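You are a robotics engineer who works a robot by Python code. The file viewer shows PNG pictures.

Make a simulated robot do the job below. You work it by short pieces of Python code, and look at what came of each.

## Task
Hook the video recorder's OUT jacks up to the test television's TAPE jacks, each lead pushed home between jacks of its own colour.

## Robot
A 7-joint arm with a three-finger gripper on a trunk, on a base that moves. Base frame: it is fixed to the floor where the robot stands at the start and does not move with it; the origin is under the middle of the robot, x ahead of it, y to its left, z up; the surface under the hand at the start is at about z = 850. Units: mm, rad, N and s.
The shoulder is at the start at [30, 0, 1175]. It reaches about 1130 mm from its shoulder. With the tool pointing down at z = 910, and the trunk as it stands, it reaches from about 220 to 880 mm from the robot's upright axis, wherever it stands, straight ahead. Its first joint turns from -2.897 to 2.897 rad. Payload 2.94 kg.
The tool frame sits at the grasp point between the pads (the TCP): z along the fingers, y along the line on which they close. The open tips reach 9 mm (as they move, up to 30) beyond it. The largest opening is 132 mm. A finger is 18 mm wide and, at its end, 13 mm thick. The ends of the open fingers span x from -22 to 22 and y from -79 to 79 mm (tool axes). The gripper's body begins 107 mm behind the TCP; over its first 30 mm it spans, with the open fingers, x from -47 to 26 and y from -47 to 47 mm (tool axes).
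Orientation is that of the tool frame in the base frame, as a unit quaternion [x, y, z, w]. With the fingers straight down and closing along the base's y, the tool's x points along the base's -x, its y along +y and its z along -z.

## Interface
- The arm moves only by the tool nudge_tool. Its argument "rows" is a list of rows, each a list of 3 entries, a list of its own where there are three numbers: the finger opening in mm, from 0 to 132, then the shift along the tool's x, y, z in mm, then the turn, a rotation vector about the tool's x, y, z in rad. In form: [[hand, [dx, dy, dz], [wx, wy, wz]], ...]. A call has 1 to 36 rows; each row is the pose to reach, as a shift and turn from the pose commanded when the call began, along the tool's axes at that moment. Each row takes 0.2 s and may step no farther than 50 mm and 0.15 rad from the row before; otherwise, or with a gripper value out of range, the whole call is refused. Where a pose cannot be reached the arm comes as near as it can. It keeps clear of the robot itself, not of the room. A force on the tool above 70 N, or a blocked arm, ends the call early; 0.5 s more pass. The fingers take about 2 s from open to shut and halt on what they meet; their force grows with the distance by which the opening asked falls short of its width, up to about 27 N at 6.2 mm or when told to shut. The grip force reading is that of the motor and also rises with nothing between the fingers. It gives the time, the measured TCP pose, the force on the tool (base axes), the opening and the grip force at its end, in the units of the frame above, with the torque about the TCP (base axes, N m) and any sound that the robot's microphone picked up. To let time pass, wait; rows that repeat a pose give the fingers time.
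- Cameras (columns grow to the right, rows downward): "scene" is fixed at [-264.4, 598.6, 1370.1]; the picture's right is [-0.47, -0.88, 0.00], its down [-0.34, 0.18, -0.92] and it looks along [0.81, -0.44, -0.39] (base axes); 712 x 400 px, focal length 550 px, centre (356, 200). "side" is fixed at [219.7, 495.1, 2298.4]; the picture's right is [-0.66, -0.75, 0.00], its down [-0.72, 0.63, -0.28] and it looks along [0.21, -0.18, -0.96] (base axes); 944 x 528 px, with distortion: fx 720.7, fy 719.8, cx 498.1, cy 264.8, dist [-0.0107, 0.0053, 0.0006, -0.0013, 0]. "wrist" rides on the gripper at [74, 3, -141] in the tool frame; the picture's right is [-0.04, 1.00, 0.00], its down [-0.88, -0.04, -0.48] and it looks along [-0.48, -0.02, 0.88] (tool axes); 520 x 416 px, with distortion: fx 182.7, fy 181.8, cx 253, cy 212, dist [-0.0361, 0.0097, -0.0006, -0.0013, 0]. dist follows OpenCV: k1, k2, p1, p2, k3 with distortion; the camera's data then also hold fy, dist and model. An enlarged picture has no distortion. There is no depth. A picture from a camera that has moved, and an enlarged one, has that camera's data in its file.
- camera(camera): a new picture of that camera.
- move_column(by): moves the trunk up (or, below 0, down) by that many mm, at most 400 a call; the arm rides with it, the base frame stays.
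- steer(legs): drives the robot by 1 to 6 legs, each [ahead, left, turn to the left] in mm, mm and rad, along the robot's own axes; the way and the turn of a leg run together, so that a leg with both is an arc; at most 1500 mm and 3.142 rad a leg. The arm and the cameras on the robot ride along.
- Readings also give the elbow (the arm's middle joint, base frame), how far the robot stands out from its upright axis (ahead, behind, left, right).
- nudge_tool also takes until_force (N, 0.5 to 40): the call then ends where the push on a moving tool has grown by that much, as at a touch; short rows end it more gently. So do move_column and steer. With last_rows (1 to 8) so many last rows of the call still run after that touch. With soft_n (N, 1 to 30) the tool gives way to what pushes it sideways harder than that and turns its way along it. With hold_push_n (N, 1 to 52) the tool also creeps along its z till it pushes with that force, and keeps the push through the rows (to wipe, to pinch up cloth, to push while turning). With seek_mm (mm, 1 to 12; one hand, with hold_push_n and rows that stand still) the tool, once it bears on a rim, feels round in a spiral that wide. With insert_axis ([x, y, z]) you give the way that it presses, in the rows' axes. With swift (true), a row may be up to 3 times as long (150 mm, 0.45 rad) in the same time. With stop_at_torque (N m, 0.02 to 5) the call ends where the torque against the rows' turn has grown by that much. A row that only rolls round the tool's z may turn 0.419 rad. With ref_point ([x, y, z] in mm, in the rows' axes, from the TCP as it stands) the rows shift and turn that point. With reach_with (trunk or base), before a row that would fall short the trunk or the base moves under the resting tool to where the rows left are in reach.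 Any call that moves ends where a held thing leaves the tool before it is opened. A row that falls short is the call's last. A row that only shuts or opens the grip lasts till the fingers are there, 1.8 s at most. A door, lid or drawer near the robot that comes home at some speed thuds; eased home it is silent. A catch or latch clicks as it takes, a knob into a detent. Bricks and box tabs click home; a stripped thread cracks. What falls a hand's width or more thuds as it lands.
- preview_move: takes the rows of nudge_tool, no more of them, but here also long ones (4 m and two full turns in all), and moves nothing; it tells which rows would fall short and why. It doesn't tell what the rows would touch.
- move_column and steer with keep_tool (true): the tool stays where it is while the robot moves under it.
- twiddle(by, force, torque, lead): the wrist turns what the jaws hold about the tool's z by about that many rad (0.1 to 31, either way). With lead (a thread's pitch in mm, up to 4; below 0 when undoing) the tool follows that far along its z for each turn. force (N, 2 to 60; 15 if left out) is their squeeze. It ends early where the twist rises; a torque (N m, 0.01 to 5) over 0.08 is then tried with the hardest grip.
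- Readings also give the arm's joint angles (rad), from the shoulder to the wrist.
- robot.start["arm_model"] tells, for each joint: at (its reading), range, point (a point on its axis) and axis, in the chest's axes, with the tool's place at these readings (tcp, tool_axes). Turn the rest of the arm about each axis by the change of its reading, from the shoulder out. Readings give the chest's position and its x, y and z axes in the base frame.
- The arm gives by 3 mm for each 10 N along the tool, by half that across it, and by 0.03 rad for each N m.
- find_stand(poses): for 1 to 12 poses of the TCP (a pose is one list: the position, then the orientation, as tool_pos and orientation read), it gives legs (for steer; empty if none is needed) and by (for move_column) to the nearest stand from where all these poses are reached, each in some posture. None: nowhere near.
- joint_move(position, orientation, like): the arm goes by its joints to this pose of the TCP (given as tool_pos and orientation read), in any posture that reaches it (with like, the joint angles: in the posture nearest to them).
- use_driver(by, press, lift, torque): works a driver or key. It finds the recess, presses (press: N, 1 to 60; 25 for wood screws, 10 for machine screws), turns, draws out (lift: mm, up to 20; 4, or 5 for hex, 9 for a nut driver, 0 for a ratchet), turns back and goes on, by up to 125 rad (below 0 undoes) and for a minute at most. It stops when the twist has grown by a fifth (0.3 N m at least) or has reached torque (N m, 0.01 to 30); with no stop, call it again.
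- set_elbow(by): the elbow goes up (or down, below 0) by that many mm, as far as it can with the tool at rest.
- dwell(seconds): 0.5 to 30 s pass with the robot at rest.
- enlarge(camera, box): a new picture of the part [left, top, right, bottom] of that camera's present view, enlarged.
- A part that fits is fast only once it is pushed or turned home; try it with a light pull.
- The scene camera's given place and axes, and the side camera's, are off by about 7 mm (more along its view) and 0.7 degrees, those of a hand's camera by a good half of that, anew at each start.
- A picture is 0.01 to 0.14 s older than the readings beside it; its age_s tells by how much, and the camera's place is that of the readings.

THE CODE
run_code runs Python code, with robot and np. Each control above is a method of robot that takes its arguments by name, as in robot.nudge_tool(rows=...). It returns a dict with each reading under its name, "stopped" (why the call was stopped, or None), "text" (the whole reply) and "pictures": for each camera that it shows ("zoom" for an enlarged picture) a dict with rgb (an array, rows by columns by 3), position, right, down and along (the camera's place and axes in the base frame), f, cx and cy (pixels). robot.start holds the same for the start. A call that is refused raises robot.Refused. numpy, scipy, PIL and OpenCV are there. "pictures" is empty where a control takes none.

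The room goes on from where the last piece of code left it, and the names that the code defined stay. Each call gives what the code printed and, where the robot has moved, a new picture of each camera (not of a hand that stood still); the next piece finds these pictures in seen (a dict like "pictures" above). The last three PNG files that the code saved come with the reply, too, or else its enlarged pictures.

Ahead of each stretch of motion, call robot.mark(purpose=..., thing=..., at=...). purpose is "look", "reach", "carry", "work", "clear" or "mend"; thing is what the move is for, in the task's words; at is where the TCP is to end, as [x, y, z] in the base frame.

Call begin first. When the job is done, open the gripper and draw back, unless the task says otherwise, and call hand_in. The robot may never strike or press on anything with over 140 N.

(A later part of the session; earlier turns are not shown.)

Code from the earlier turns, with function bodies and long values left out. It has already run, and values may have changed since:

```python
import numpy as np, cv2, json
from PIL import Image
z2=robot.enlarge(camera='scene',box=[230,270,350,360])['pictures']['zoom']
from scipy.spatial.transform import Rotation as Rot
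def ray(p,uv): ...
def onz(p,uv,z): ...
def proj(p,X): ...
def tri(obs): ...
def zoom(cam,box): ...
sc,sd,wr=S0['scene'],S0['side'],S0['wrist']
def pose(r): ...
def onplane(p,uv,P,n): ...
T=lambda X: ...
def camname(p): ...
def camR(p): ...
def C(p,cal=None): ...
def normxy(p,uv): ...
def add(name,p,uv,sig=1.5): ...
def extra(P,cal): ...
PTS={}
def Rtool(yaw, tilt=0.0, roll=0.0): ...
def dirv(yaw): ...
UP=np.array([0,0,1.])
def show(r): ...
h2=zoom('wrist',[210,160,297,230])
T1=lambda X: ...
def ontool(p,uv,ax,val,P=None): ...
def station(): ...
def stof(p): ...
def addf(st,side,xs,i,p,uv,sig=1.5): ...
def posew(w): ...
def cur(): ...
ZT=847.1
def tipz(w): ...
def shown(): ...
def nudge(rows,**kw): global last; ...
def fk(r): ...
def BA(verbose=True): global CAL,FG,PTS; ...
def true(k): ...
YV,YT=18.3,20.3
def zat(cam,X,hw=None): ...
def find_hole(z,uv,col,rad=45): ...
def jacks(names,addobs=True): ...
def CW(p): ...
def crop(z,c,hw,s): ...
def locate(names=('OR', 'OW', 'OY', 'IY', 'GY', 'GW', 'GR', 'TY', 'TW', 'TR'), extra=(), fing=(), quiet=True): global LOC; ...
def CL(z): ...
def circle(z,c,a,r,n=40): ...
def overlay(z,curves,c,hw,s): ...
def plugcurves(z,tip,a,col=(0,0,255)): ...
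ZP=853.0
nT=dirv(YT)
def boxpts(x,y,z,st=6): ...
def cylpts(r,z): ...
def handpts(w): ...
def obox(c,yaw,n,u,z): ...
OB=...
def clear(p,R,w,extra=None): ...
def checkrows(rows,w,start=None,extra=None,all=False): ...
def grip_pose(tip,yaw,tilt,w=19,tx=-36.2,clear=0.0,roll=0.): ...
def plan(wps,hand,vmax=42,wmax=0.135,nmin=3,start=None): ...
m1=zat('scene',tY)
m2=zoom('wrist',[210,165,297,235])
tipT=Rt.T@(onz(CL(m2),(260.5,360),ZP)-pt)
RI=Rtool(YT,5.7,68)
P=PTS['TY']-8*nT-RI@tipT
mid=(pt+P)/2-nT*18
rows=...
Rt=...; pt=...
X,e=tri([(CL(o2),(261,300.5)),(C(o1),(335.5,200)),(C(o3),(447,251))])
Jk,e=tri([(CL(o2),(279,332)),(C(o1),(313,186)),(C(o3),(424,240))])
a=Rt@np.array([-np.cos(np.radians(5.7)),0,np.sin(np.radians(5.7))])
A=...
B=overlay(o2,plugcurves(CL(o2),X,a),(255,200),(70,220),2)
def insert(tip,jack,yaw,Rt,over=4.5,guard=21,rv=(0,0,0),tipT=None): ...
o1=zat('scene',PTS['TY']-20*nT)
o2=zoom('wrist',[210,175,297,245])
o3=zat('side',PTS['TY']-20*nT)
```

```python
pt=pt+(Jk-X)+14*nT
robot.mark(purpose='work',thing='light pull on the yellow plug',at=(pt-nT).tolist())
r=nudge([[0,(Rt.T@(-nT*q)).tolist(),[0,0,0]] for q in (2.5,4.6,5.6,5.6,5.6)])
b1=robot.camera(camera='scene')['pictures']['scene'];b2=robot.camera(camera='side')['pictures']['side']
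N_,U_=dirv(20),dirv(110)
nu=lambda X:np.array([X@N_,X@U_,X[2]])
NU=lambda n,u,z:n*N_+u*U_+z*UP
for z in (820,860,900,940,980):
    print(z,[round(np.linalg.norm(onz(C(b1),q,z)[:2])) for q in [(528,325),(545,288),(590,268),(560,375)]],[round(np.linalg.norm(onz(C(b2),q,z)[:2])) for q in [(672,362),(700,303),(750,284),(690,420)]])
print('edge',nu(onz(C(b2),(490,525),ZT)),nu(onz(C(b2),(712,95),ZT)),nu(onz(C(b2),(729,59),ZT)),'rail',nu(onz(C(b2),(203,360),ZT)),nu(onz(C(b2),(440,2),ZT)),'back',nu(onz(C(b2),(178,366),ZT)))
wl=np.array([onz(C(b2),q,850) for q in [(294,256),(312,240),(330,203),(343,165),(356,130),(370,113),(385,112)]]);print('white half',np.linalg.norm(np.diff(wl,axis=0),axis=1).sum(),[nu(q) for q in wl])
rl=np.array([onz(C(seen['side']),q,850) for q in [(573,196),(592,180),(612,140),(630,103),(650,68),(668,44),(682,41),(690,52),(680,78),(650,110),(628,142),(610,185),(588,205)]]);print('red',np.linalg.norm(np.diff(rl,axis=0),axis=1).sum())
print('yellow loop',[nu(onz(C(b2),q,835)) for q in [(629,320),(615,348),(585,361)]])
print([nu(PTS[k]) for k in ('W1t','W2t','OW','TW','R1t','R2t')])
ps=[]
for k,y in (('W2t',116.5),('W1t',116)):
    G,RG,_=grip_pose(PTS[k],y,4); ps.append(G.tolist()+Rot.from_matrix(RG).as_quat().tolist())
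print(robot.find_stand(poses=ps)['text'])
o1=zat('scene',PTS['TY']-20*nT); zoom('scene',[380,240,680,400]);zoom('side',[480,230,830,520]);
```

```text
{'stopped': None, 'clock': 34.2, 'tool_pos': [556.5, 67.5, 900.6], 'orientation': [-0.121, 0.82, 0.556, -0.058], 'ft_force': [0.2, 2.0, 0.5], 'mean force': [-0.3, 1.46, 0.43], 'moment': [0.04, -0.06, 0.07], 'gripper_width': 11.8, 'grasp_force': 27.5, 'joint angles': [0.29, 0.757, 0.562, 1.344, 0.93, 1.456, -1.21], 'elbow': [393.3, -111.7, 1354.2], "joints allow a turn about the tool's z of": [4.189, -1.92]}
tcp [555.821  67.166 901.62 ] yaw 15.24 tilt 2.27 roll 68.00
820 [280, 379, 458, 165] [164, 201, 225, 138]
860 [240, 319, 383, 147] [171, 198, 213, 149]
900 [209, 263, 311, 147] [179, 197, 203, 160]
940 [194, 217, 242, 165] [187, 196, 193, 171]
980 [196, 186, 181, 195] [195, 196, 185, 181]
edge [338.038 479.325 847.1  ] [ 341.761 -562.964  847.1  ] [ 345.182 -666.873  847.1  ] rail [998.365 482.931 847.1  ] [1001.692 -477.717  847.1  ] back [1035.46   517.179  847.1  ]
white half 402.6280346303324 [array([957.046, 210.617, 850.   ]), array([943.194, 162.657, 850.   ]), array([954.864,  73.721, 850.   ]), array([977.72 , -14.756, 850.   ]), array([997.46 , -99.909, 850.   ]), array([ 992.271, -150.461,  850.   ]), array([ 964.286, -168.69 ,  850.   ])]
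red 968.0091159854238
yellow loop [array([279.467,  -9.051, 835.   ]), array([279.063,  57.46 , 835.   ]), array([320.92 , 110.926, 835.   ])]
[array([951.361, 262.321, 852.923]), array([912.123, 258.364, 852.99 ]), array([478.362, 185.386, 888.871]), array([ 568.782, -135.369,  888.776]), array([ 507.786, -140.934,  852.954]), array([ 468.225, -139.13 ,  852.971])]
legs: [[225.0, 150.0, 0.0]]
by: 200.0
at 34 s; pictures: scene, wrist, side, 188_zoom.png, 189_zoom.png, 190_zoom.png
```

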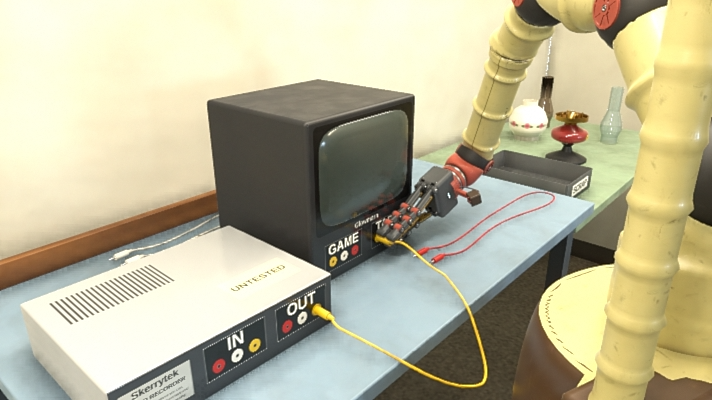

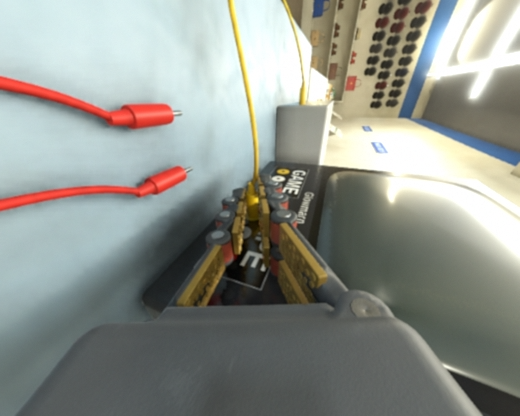

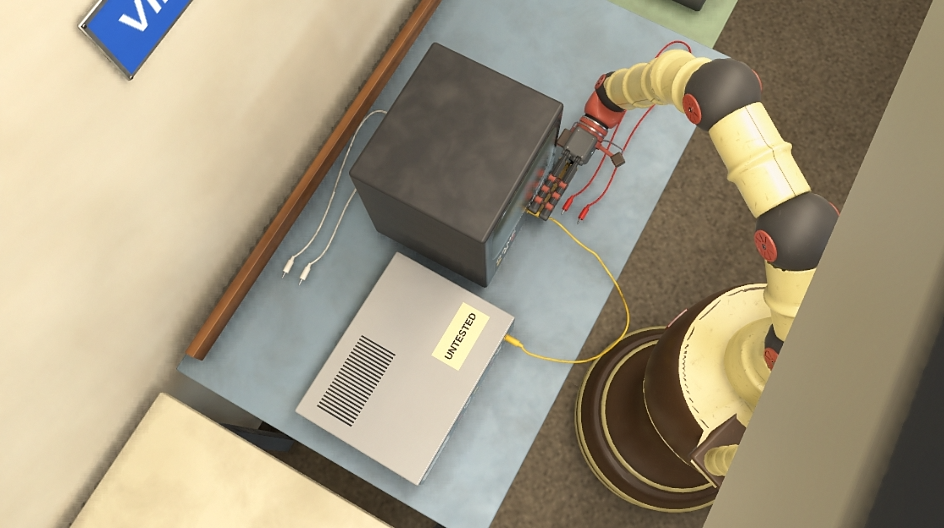

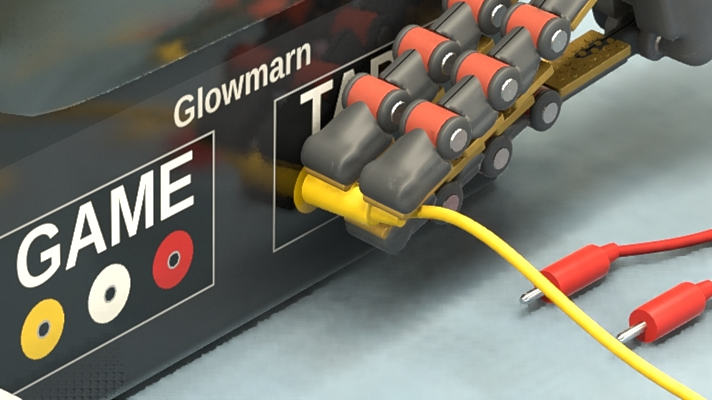

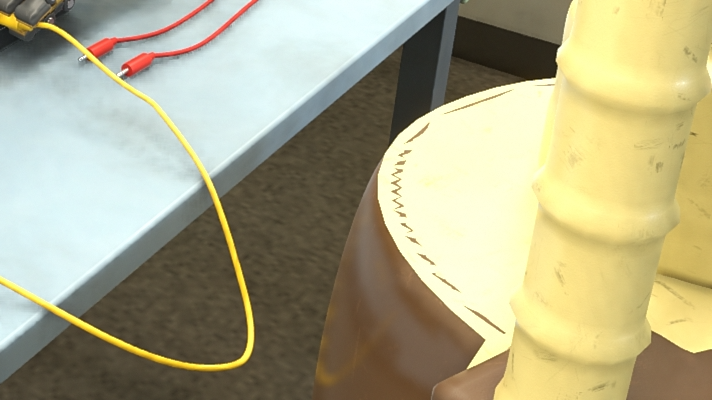

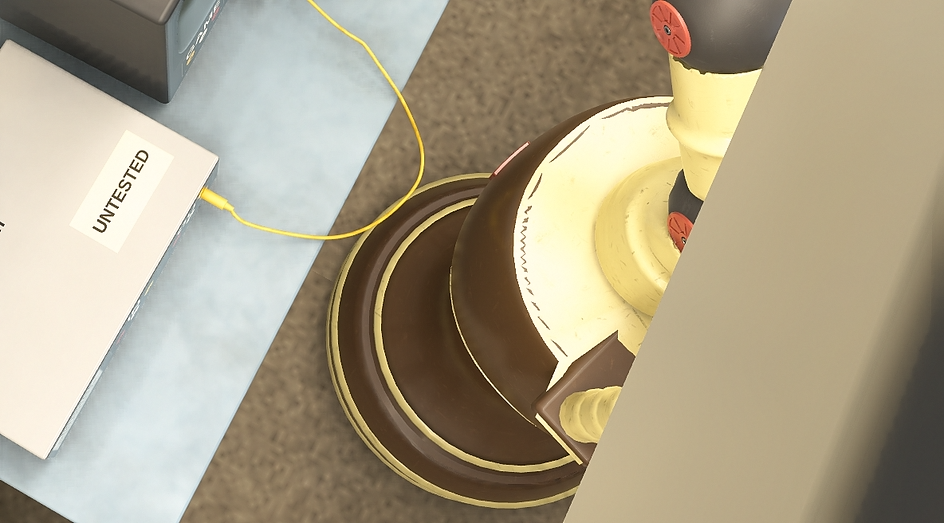

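```python
pc,Rc=cur()
def rowto(P,R,w=20): return [w,(Rc.T@(P-pc)).tolist(),Rot.from_matrix(Rc.T@R).as_rotvec().tolist()]
for bn,bu in [(85,240),(100,240),(115,240),(140,240)]:
    B=NU(bn,bu,0)
    rows=[rowto(NU(420,-40,1030),Rtool(50)),rowto(NU(650,-20,1030),Rtool(100))]
    for k,y,t in (('W2t',116.5,3),('W1t',116,5.5)):
        G,RG,_=grip_pose(PTS[k],y,t); rows+=[rowto(G-B+UP*60,RG),rowto(G-B,RG)]
    print(bn,bu,np.linalg.norm((G-B)[:2]),robot.preview_move(rows=rows)['text'])
# drum silhouette: least distance of the rays from the robot's axis
def axd(p,uv):
    o,d=ray(C(p),uv); t=-(o[:2]@d[:2])/(d[:2]@d[:2]); X=o+t*d; return round(np.linalg.norm(X[:2])),round(X[2])
print([axd(b1,q) for q in [(538,305),(527,335),(518,365),(513,398)]])
print([axd(b2,q) for q in [(647,360),(652,335),(665,312)]])
print('mast',tri([(C(b1),(622,398)),(C(b2),(715,459))]))
```

```text
85 240 870.6025483774441 every row is in reach
100 240 855.6053020573079 every row is in reach
115 240 840.6081540027162 every row is in reach
140 240 815.6131403355287 every row is in reach
[(184, 985), (192, 939), (198, 891), (199, 836)]
[(169, 313), (211, 567), (229, 792)]
mast (array([-22.309, 186.265, 994.724]), [6.111176262773589, 6.111176262773639])
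at 34 s; pictures: scene, wrist, side
```

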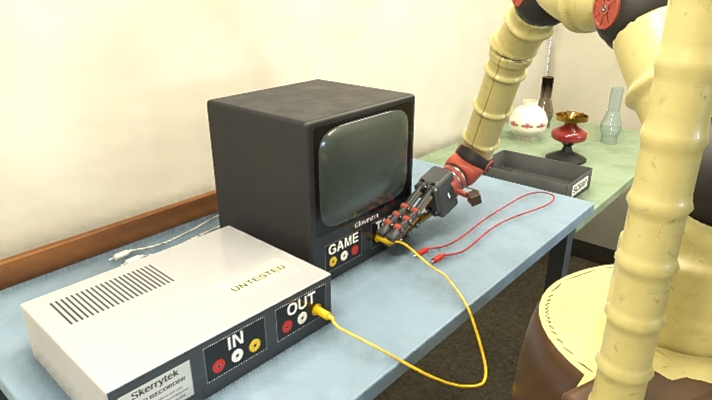

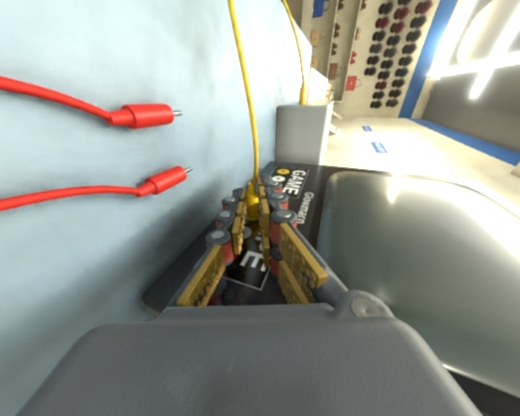

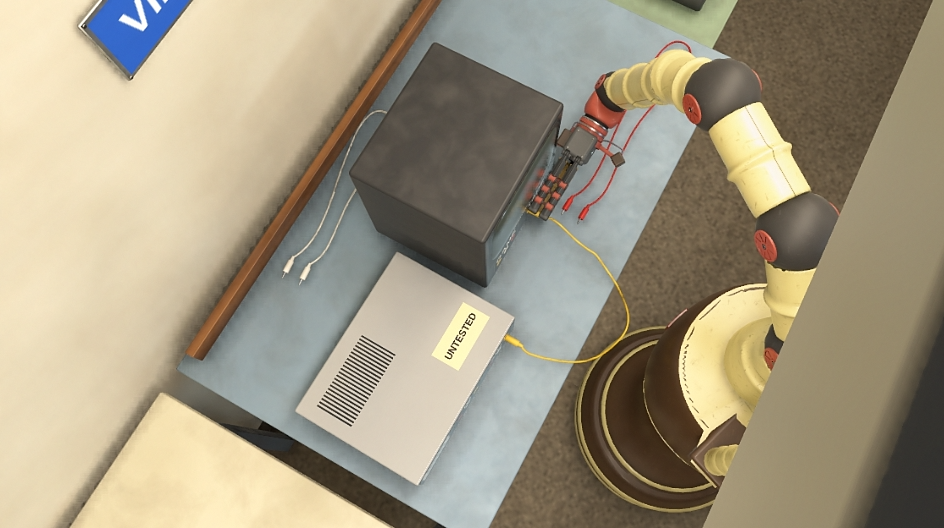

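```python
wq=dict(wr); wq.update({k:h2[k] for k in ('position','right','down','along')})
print([axd(wq,q) for q in [(372,120),(378,80),(400,40),(400,178),(460,213),(515,235)]])
r=nudge([[0,(Rt.T@(-nT*q)).tolist(),[0,0,0]] for q in (1.3,1.3,1.3)])
st=(pt-nT*1.0,Rt)
zt=Rt[:,2]
E=NU(395,-143,1012)
rows=plan([(pt-zt*20-nT*8,Rt,2),(pt-zt*38-nT*55+UP*25,Rtool(YT,5.7,62)),(E,Rtool(40,3,0))],20,vmax=35,start=st)
checkrows(rows,20,st,all=True)
o1=zat('scene',PTS['TY']-20*nT)
```

```text
[(45, 363), (71, 368), (142, 492), (175, 642), (188, 801), (184, 866)]
{'stopped': None, 'clock': 34.9, 'tool_pos': [556.4, 67.5, 900.5], 'orientation': [-0.119, 0.821, 0.556, -0.055], 'ft_force': [3.9, 3.1, 2.3], 'mean force': [3.98, 3.21, 1.52], 'moment': [0.11, -0.09, -0.08], 'gripper_width': 11.8, 'grasp_force': 27.1, 'joint angles': [0.291, 0.754, 0.564, 1.349, 0.934, 1.454, -1.215], 'elbow': [393.5, -109.5, 1353.0], "joints allow a turn about the tool's z of": [4.189, -1.745]}
tcp [554.976  66.378 901.773] yaw 14.96 tilt 2.30 roll 68.00
0 {'tv': (1.3, 'tips'), 'screen': (3.0, 'fing'), 'vcr': (212.8, 'tips'), 'table': (18.5, 'fing')}
1 {'tv': (2.7, 'tips'), 'screen': (4.4, 'fing'), 'vcr': (216.2, 'tips'), 'table': (19.4, 'fing')}
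2 {'tv': (6.3, 'tips'), 'screen': (8.0, 'fing'), 'vcr': (223.8, 'tips'), 'table': (22.5, 'fing')}
3 {'tv': (12.0, 'tips'), 'screen': (12.4, 'fing'), 'vcr': (233.0, 'tips'), 'table': (27.7, 'fing')}
4 {'tv': (35.6, 'tips'), 'screen': (31.9, 'fing'), 'vcr': (243.9, 'tips'), 'table': (42.0, 'tips')}
5 {'tv': (58.6, 'tips'), 'screen': (53.8, 'fing'), 'vcr': (248.2, 'tips'), 'table': (56.0, 'tips')}
6 {'tv': (69.1, 'box'), 'screen': (65.3, 'tips'), 'vcr': (246.4, 'tips'), 'table': (65.0, 'tips')}
7 {'tv': (75.7, 'box'), 'screen': (77.5, 'tips'), 'vcr': (244.8, 'tips'), 'table': (73.7, 'tips')}
8 {'tv': (83.4, 'box'), 'screen': (86.5, 'box'), 'vcr': (243.2, 'tips'), 'table': (82.2, 'tips')}
9 {'tv': (91.9, 'box'), 'screen': (91.0, 'box'), 'vcr': (241.4, 'tips'), 'table': (90.3, 'tips')}
10 {'tv': (99.9, 'box'), 'screen': (96.7, 'box'), 'vcr': (240.3, 'tips'), 'table': (98.1, 'tips')}
11 {'tv': (106.2, 'box'), 'screen': (103.2, 'box'), 'vcr': (240.0, 'tips'), 'table': (105.4, 'tips')}
12 {'tv': (112.4, 'box'), 'screen': (107.8, 'box'), 'vcr': (240.4, 'tips'), 'table': (112.1, 'tips')}
13 {'tv': (117.9, 'box'), 'screen': (111.9, 'box'), 'vcr': (241.5, 'tips'), 'table': (118.3, 'tips')}
14 {'tv': (122.5, 'box'), 'screen': (116.5, 'box'), 'vcr': (243.3, 'tips'), 'table': (124.0, 'tips')}
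15 {'tv': (126.2, 'box'), 'screen': (120.2, 'box'), 'vcr': (245.6, 'tips'), 'table': (129.0, 'tips')}
16 {'tv': (128.0, 'box'), 'screen': (122.0, 'box'), 'vcr': (245.7, 'fing'), 'table': (131.6, 'tips')}
17 {'tv': (128.5, 'box'), 'screen': (122.5, 'box'), 'vcr': (245.7, 'fing'), 'table': (131.7, 'tips')}
18 rows {'tv': (1.3, 'tips', 0), 'screen': (3.0, 'fing', 0), 'vcr': (212.8, 'tips', 0), 'table': (18.5, 'fing', 0)}
at 35 s; pictures: scene, wrist, side, 201_zoom.png
```

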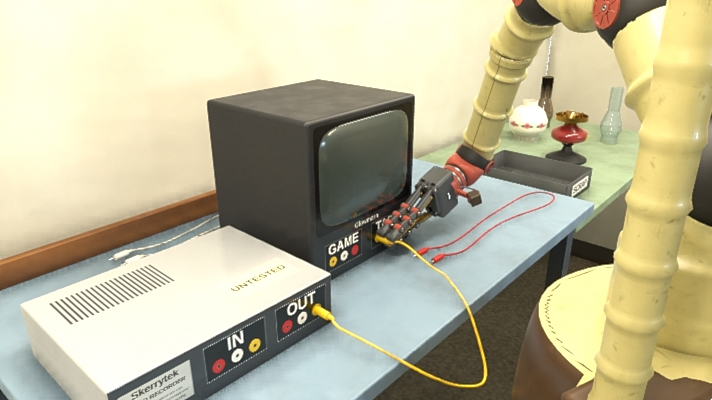

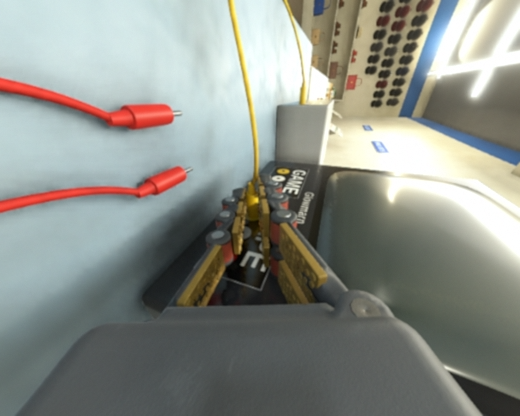

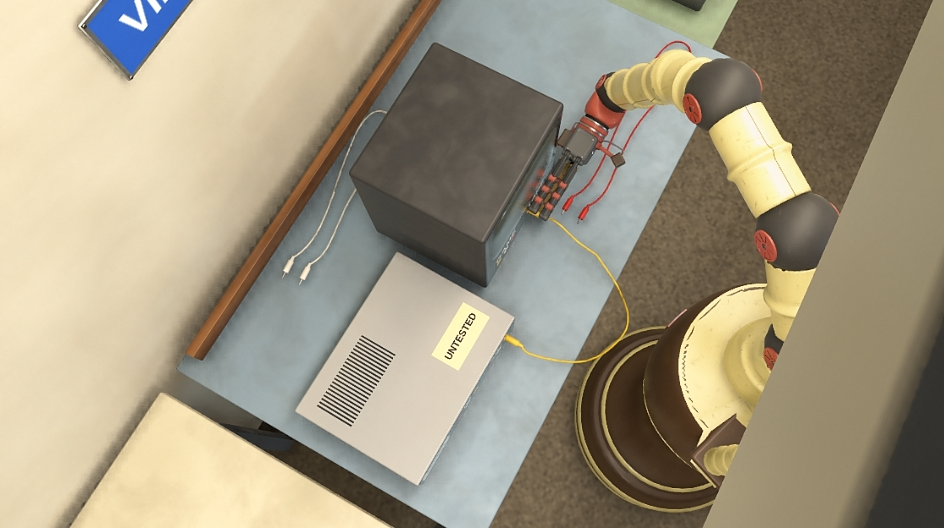

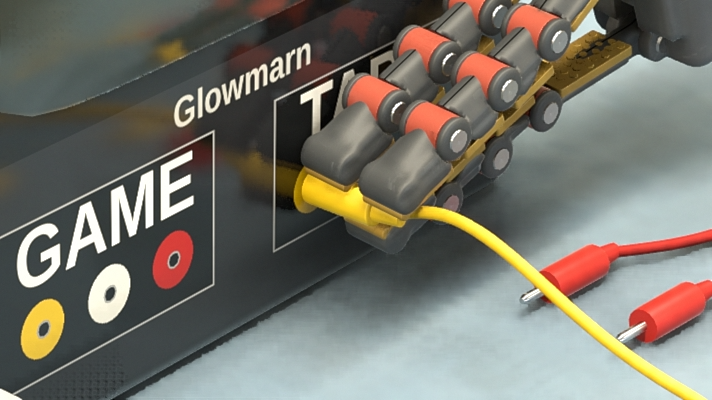

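```python
robot.mark(purpose='clear',thing='yellow plug in the TV TAPE jack',at=E.tolist())
nudge([[20,[0,0,0],[0,0,0]]]+rows)
G,RG,_=grip_pose(PTS['W2t'],116.5,3)
robot.mark(purpose='reach',thing='white lead, first plug',at=G.tolist())
last=robot.steer(legs=[[0,150,0.436]]); print(last['text']); shown()
```

```text
{'stopped': None, 'clock': 41.2, 'tool_pos': [418.7, 4.4, 1014.1], 'orientation': [-0.341, 0.94, 0.01, 0.026], 'ft_force': [1.0, 0.3, -0.3], 'moment': [0.01, 0.0, 0.01], 'gripper_width': 20.1, 'grasp_force': 0.0, 'joint angles': [0.016, -0.18, 0.592, 2.066, 0.065, 0.621, -0.764], 'elbow': [117.6, -3.0, 1581.8], "joints allow a turn about the tool's z of": [3.665, -2.094]}
tcp [ 418.027    3.671 1013.8  ] yaw 39.86 tilt 2.89 roll 0.24
clock: 43.0
tool_pos: [347.4, 321.7, 1013.5]
orientation: [-0.535, 0.844, 0.016, 0.022]
ft_force: [-0.9, 0.5, 1.0]
moment: [0.02, 0.01, 0.01]
gripper_width: 20.1
grasp_force: 0.0
joint angles: [0.021, -0.178, 0.592, 2.066, 0.065, 0.623, -0.768]
elbow: [74.7, 192.5, 1583.1]
trunk travel left (down, up): [-239.0, 301.0]
robot x, y, heading: [-29.7, 143.7, 0.44]
stands out: [464.0, 289.0, 273.0, 270.0]
chest position: [-29.1, 146.6, 1172.8]
chest axes: [[0.9069, 0.4214, -0.0029], [-0.4214, 0.9069, 0.0003], [0.0028, 0.0009, 1.0]]
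tcp [ 345.783  320.81  1014.558] yaw 64.72 tilt 2.94 roll 0.37
at 43 s; pictures: scene, wrist, side
```

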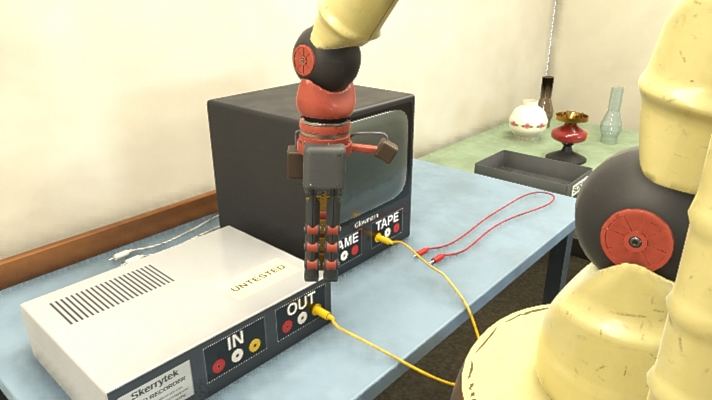

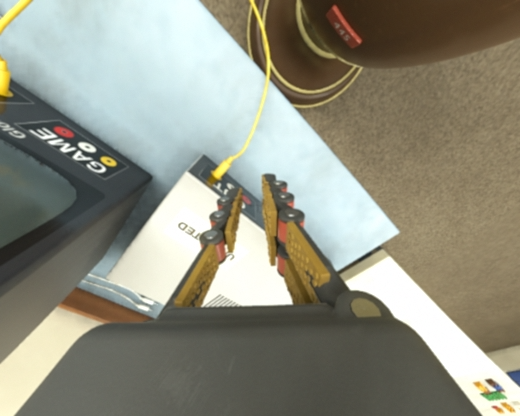

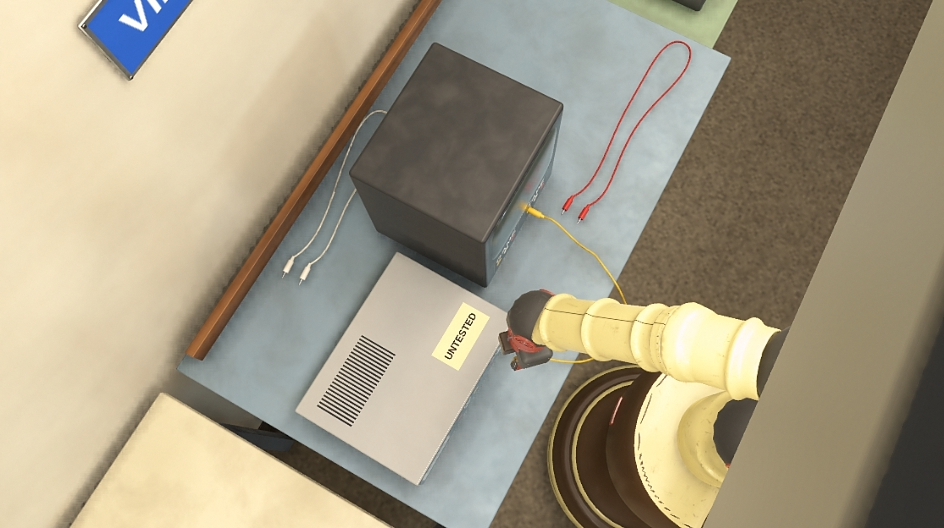

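```python
for nme in ('OR','OW','IY'):
    z=zat('scene',PTS[nme]); h=find_hole(z,proj(C(z),PTS[nme]),nme[1],25)
    uv0={'OR':(345,257),'OW':(413,218),'IY':(200,339)}[nme]; h0=find_hole(z2,np.array(uv0),nme[1],25)
    d=onz(C(z),h[1],888.87)-onz(C(z2),h0[1],888.87); print(nme,d,d@dirv(YV),d@dirv(YV+90)); PTS[nme]=PTS[nme]+d
PTS['OY']=2*PTS['OW']-PTS['OR']; d=PTS['IY']-PTS['OW']; print(np.degrees(np.arctan2(d[1],d[0]))-90)
bx,by,bh=last['robot x, y, heading']; d=NU(100,230,0)[:2]-[bx,by]
leg=[float(d@[np.cos(bh),np.sin(bh)]),float(d@[-np.sin(bh),np.cos(bh)]),0]; print(leg)
last=robot.steer(legs=[leg]); print(last['text']); shown()
```

```text
OR [ 2.93  -0.721  0.   ] 2.555673213837898 -1.6046373601404442
OW [ 3.237 -0.617 -0.   ] 2.8800280171414747 -1.6023527956501242
IY [ 2.336 -0.893  0.   ] 1.9378035836761502 -1.5810052650469688
18.928086982018243
[86.13649921373892, 77.3056138594393, 0]
clock: 44.4
tool_pos: [390.3, 426.1, 1014.2]
orientation: [-0.534, 0.845, 0.015, 0.023]
ft_force: [-0.2, -1.0, 0.6]
moment: [0.0, 0.03, 0.01]
gripper_width: 20.1
grasp_force: 0.0
joint angles: [0.023, -0.185, 0.592, 2.072, 0.066, 0.621, -0.771]
elbow: [118.4, 298.3, 1582.4]
trunk travel left (down, up): [-239.0, 301.0]
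robot x, y, heading: [15.9, 249.5, 0.429]
stands out: [461.0, 299.0, 274.0, 270.0]
chest position: [15.9, 250.7, 1174.5]
chest axes: [[0.907, 0.4211, -0.0015], [-0.4211, 0.907, 0.0003], [0.0015, 0.0004, 1.0]]
tcp [ 389.278  424.285 1014.832] yaw 64.68 tilt 3.05 roll 0.14
at 44 s; pictures: scene, wrist, side, 209_zoom.png, 211_zoom.png, 213_zoom.png
```

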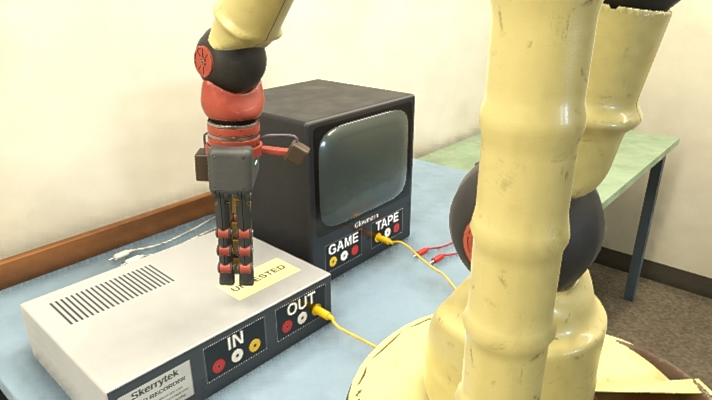

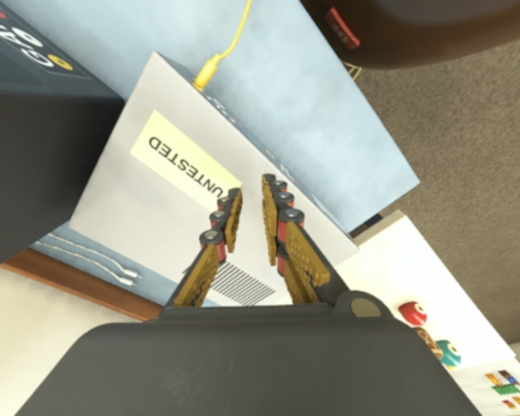

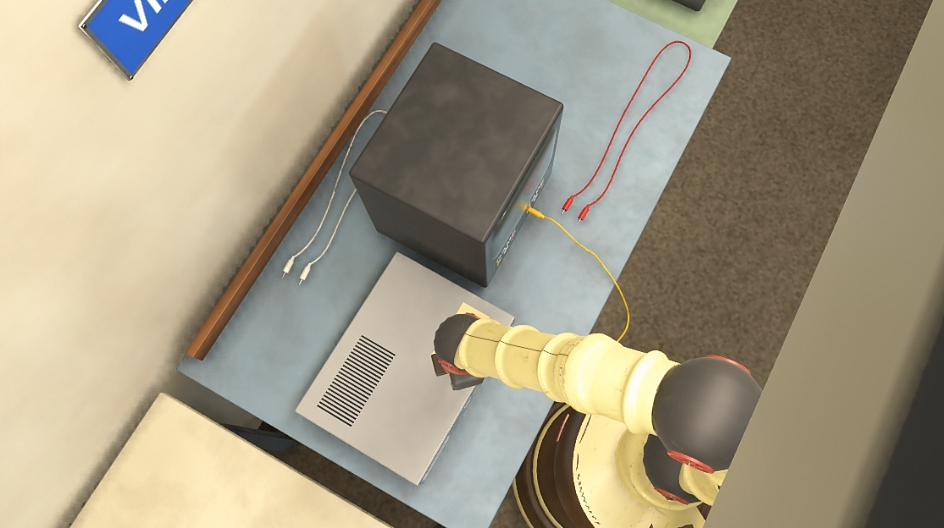

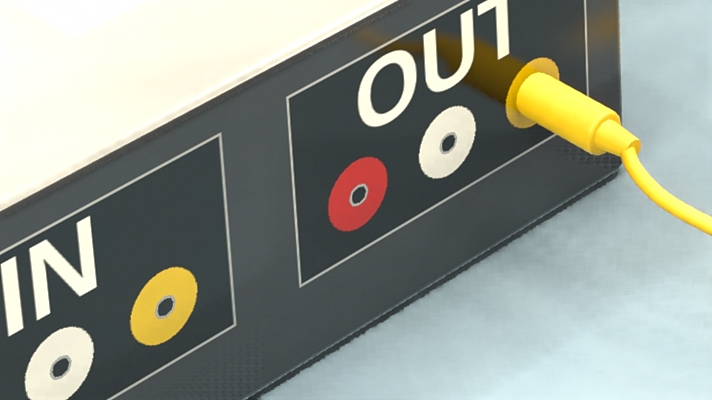

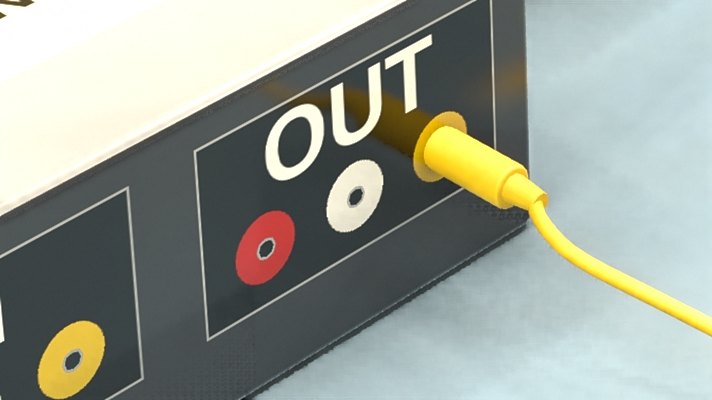

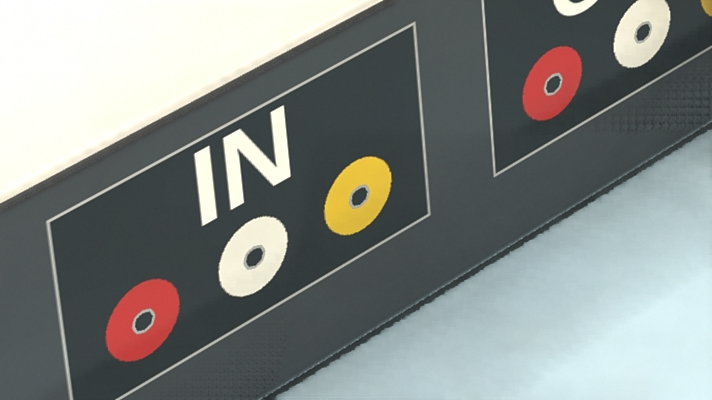

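```python
YV=18.9; nV=dirv(YV); uV=dirv(YV+90)
PTS['IW']=PTS['IY']+30*uV; PTS['IR']=PTS['IY']+60*uV
OB['vcr']=obox(PTS['OY'],YV,(0,272),(-34,328),(847,940))
OB['rail']=obox((0,0),20,(998,1030),(-600,485),(847,905)); OB['wall']=obox((0,0),20,(1034,1100),(-600,600),(800,2000))
G,RG,_=grip_pose(PTS['W2t'],116.3,3.5,clear=22)
p,R=cur()
rows=plan([(NU(790,232,1005),Rtool(104,3.5)),(G+UP*30-N_*4,RG),(G,RG,1.5)],20,vmax=40)
checkrows(rows,20); print(robot.preview_move(rows=rows)['text'])
```

```text
15 rows {'tv': (34.9, 'cam', 9), 'screen': (98.4, 'cam', 3), 'vcr': (33.1, 'tips', 7), 'table': (21.9, 'tips', 14), 'rail': (48.6, 'fing', 14), 'wall': (65.5, 'wrist', 14)}
every row is in reach
at 44 s; pictures: scene, wrist, side
```

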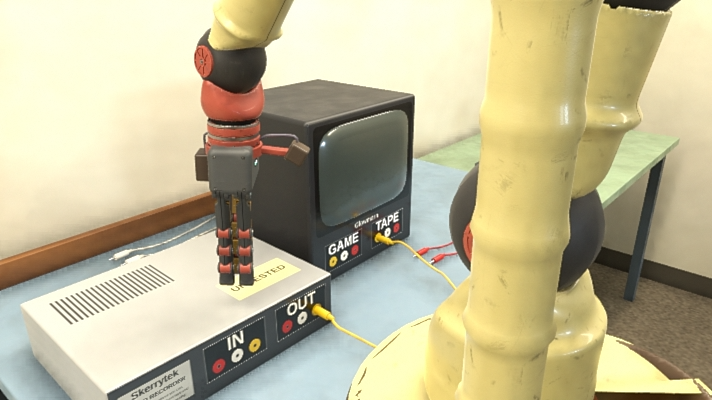

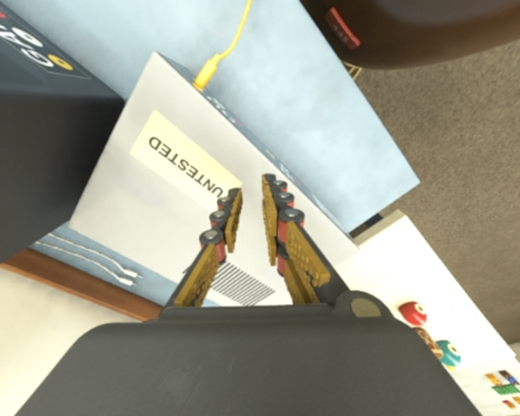

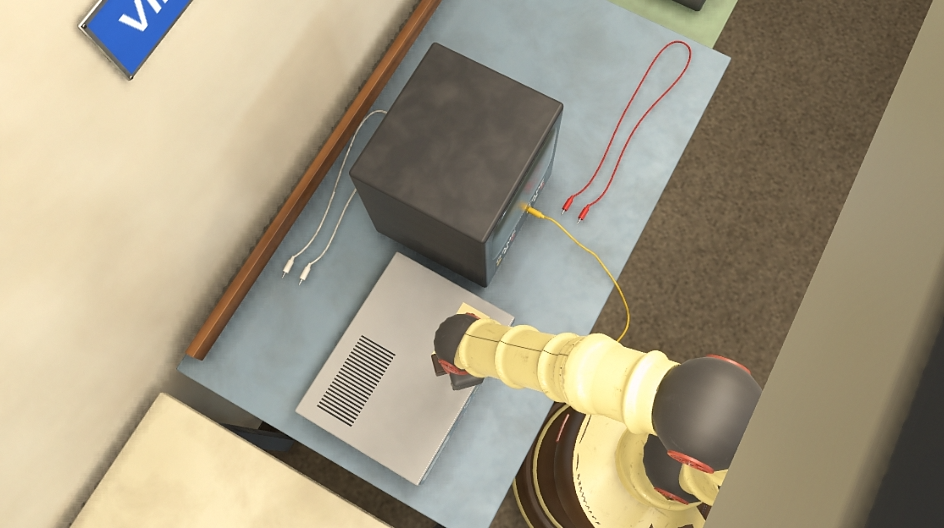

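```python
nudge(rows)
o1=zat('scene',PTS['W2t']+UP*35-U_*30); o2=zoom('wrist',[210,160,297,230]); o3=zat('side',PTS['W2t'])
```

```text
{'stopped': None, 'clock': 48.5, 'tool_pos': [789.0, 525.1, 902.5], 'orientation': [0.849, -0.527, -0.025, -0.017], 'ft_force': [-0.2, -0.2, 0.0], 'moment': [-0.01, -0.02, 0.0], 'gripper_width': 20.1, 'grasp_force': 0.1, 'joint angles': [0.12, 0.942, 0.281, 0.86, 0.072, 1.058, -1.749], 'elbow': [426.0, 387.6, 1343.3], "joints allow a turn about the tool's z of": [4.712, -1.222]}
tcp [788.011 521.234 901.862] yaw 116.23 tilt 3.41 roll -0.09
at 48 s; pictures: scene, wrist, side, 225_zoom.png, 226_zoom.png, 228_zoom.png
```

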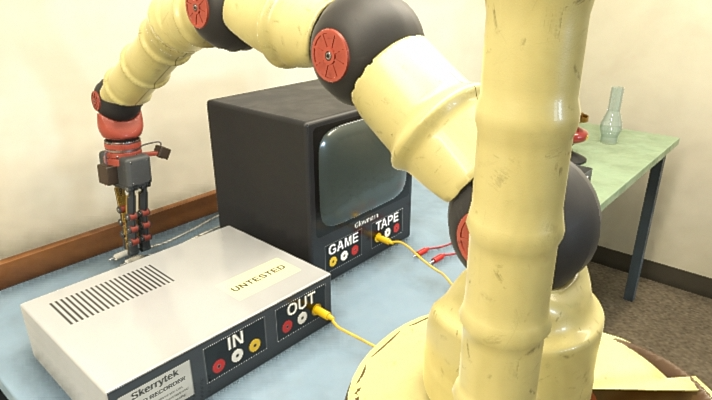

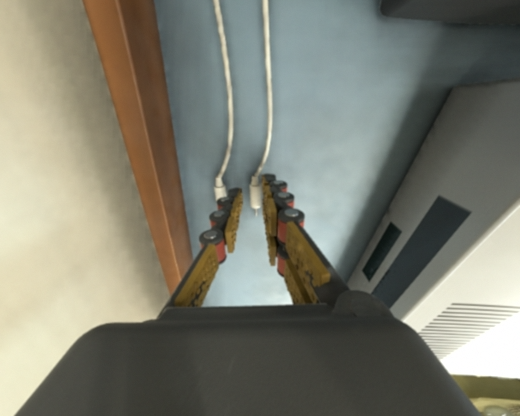

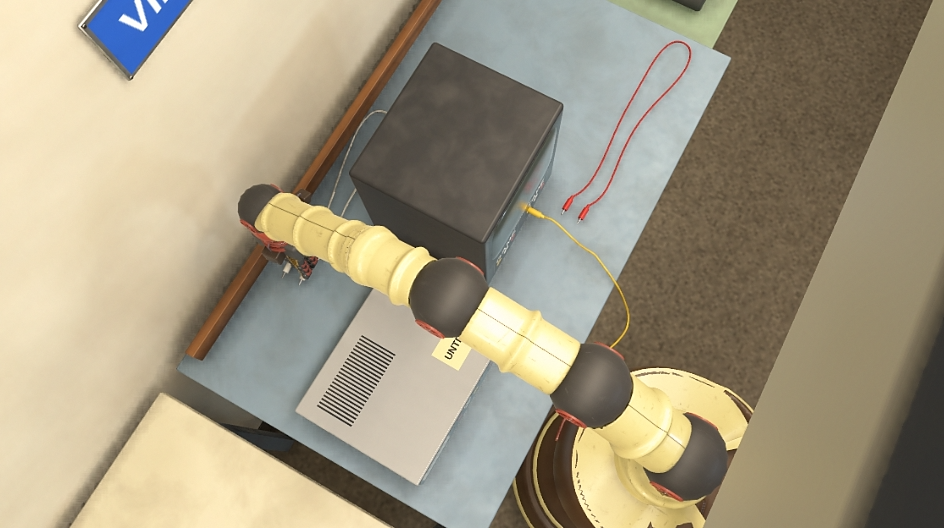

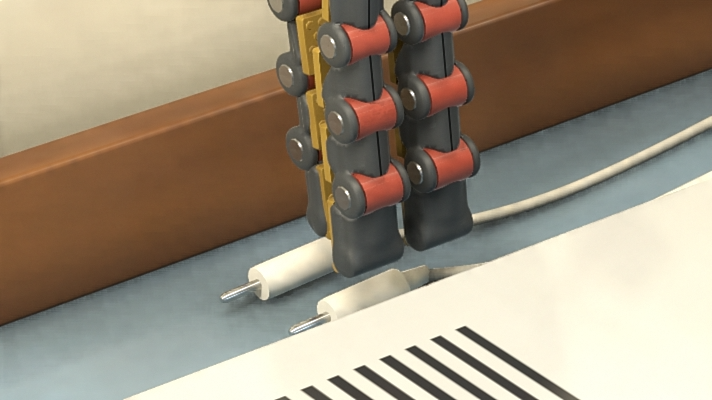

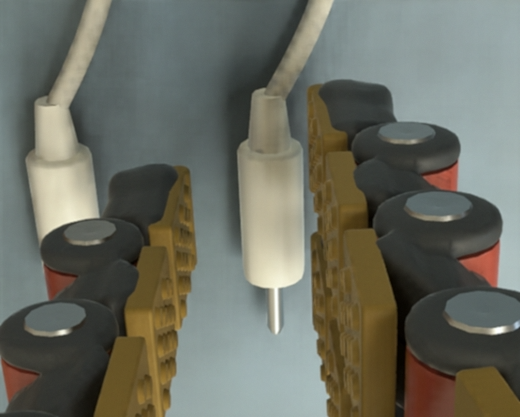

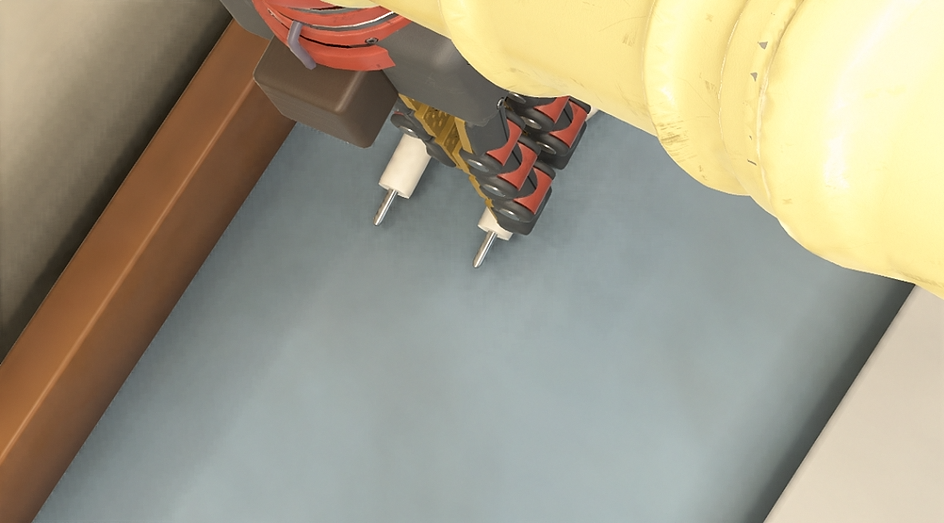

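```python
tW,e=tri([(C(o1),(290,332)),(C(o3),(476,267))]); print(tW,e)
pt,Rt=locate(names=(),extra=[(tW,o2,(276.5,334))],fing=[(1,-1,0,o1,(343,196)),(1,-1,1,o1,(336,122)),(1,-1,2,o1,(328,47)),(-1,-1,0,o1,(295,151)),(-1,-1,1,o1,(286,76))])
print(pt,Rt.T@(tW-pt))
eW=onz(CL(o2),(267,92),tW[2]); t2=onz(CL(o2),(276.5,334),tW[2]); yw=np.degrees(np.arctan2(*(t2-eW)[1::-1])); print(np.linalg.norm(t2-eW),yw)
G,RG,zc=grip_pose(t2,yw,3.5,clear=-0.6); print(G,zc,Rt.T@(G-pt))
```

```text
[768.698 554.787 852.985] [0.04339558578989592, 0.04339558579016677]
locate ['x'] corr [0.466 0.694 0.06 ] [-0.005  0.005  0.006] sd [0.206 0.15  0.221] res [ 0.1 -0.3  0.2  1.9 -0.3  0.7 -0.  -0.3  0.9 -0.9  0.2 -0.3]
[788.477 521.928 901.922] [-35.237   3.293  51.121]
51.38417223829597 116.0796471615197
[785.356 520.817 879.737] 29.01607847134107 [ 0.938  3.324 22.164]
at 48 s; pictures: none, as the robot has not moved
```

```python
def descend_close(G,RG,st,w=20):
    h=st[0][2]-G[2]
    rows=plan([(G+UP*max(h*0.6,2.5),RG),(G+UP*1.5,RG)],w,vmax=7,start=st)
    fin=[0,(st[1].T@(G-st[0])).tolist(),rows[-1][2]]
    return nudge(rows+[fin]*4)
descend_close(G,RG,(pt,Rt))
o1=zat('scene',PTS['W2t']+UP*25-U_*30); o2=zoom('wrist',[210,165,297,235])
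```

```text
{'stopped': None, 'clock': 50.2, 'tool_pos': [785.3, 524.0, 880.2], 'orientation': [0.849, -0.528, -0.026, -0.018], 'ft_force': [-1.0, 0.7, 1.2], 'mean force': [-0.15, 0.32, 0.44], 'moment': [-0.02, 0.03, 0.0], 'gripper_width': 11.9, 'grasp_force': 26.7, 'joint angles': [0.12, 0.96, 0.295, 0.86, 0.073, 1.028, -1.752], 'elbow': [430.5, 388.6, 1333.0], "joints allow a turn about the tool's z of": [4.712, -1.222]}
tcp [784.453 521.721 880.305] yaw 116.13 tilt 3.52 roll -0.01
at 50 s; pictures: scene, wrist, side, 234_zoom.png, 235_zoom.png
```

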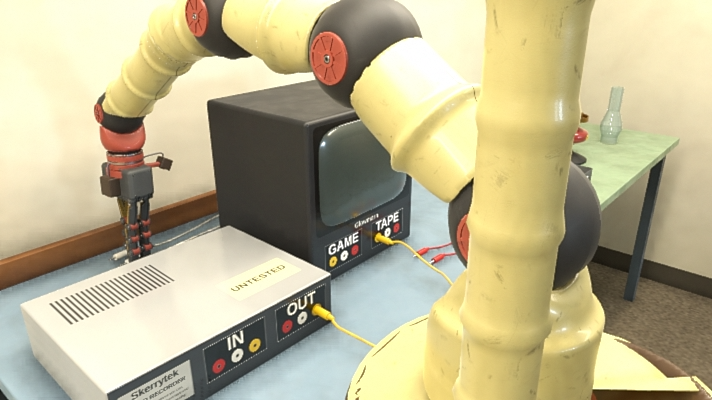

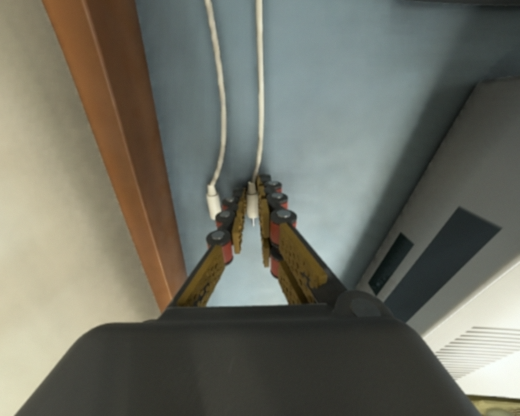

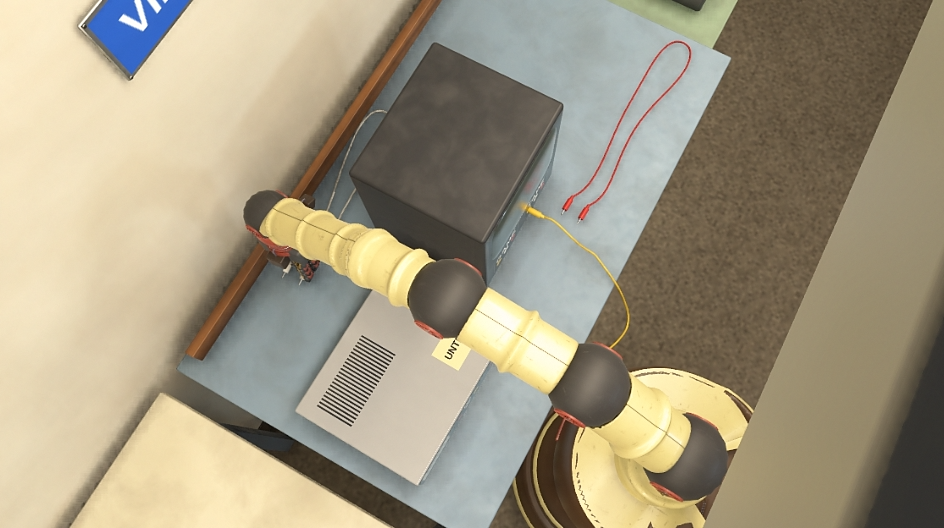

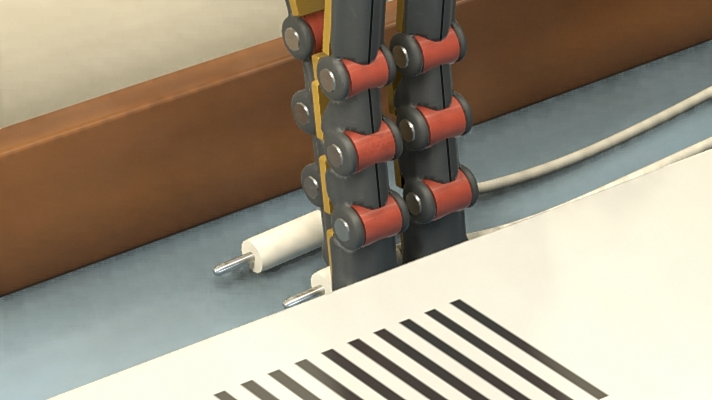

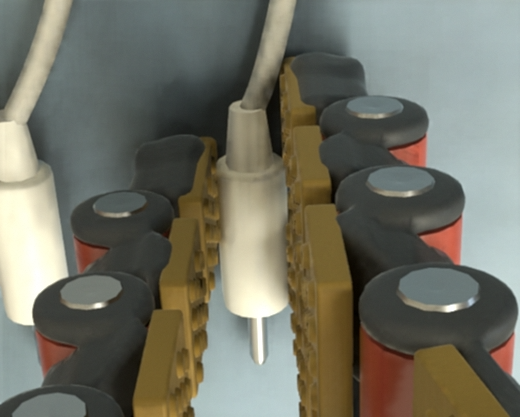

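```python
tW2=onz(C(o1),(283.5,305),ZP)
pt,Rt=locate(names=(),extra=[(tW2,o2,(260.5,364))],fing=[(1,-1,0,o1,(341,231)),(1,-1,1,o1,(334,155)),(1,-1,2,o1,(327,79)),(-1,-1,0,o1,(310,185)),(-1,-1,1,o1,(300,111)),(-1,-1,2,o1,(292,38))])
tipT=Rt.T@(tW2-pt); print(tipT,pt)
E=NU(440,205,992)
rows=plan([(pt+UP*35,Rt,2),(NU(830,238,995),Rtool(112,3.5)),(NU(600,228,1000),Rtool(95,3.5)),(E,Rtool(55,3.5))],0,vmax=32,start=(pt,Rt))
checkrows(rows,12,(pt,Rt),tipT); pv=robot.preview_move(rows=rows)['text']; print(pv)
```

```text
locate ['x'] corr [ 0.949 -0.145 -0.022] [-0.004 -0.008  0.004] sd [0.208 0.159 0.216] res [ 0.3 -0.9  0.4 -1.7 -0.  -0.4 -0.4  0.1  1.1  1.3  1.4  1.5 -0.2  0.2]
[-35.414   0.074  29.506] [785.403 521.576 880.283]
23 rows {'tv': (39.1, 'cam', 15), 'screen': (66.1, 'cam', 16), 'vcr': (23.0, 'tips', 20), 'table': (3.6, 'tips', 0), 'rail': (51.5, 'fing', 0), 'wall': (65.6, 'wrist', 0)}
every row is in reach
at 50 s; pictures: scene, wrist, side
```

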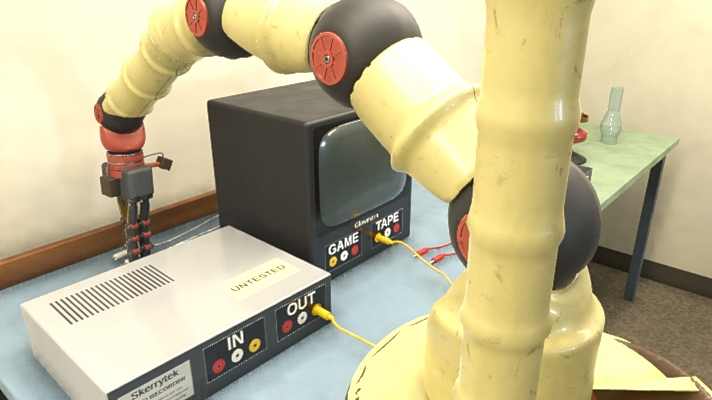

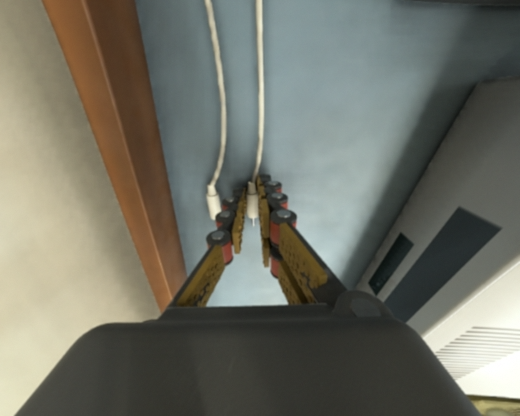

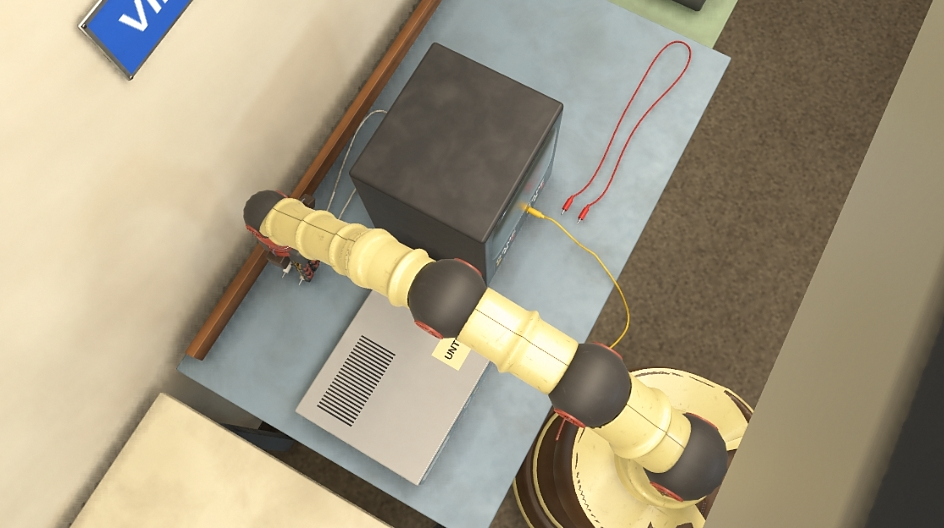

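```python
RI=Rtool(YV,3.5); P=PTS['OW']-8*nV-RI@tipT
robot.mark(purpose='carry',thing='white lead to the recorder OUT jack',at=P.tolist())
nudge(rows)
zoom('side',[250,90,650,400]);
```

```text
{'stopped': None, 'clock': 55.4, 'tool_pos': [343.1, 345.0, 993.3], 'orientation': [-0.463, 0.886, 0.014, 0.028], 'ft_force': [1.6, -0.3, -0.1], 'moment': [0.0, 0.01, -0.02], 'gripper_width': 11.9, 'grasp_force': 27.0, 'joint angles': [0.209, -0.323, 0.648, 2.244, 0.087, 0.527, -0.813], 'elbow': [81.5, 270.9, 1584.6], "joints allow a turn about the tool's z of": [3.84, -2.094]}
tcp [343.81  343.765 992.579] yaw 55.07 tilt 3.57 roll 0.12
at 55 s; pictures: scene, wrist, side, 242_zoom.png
```

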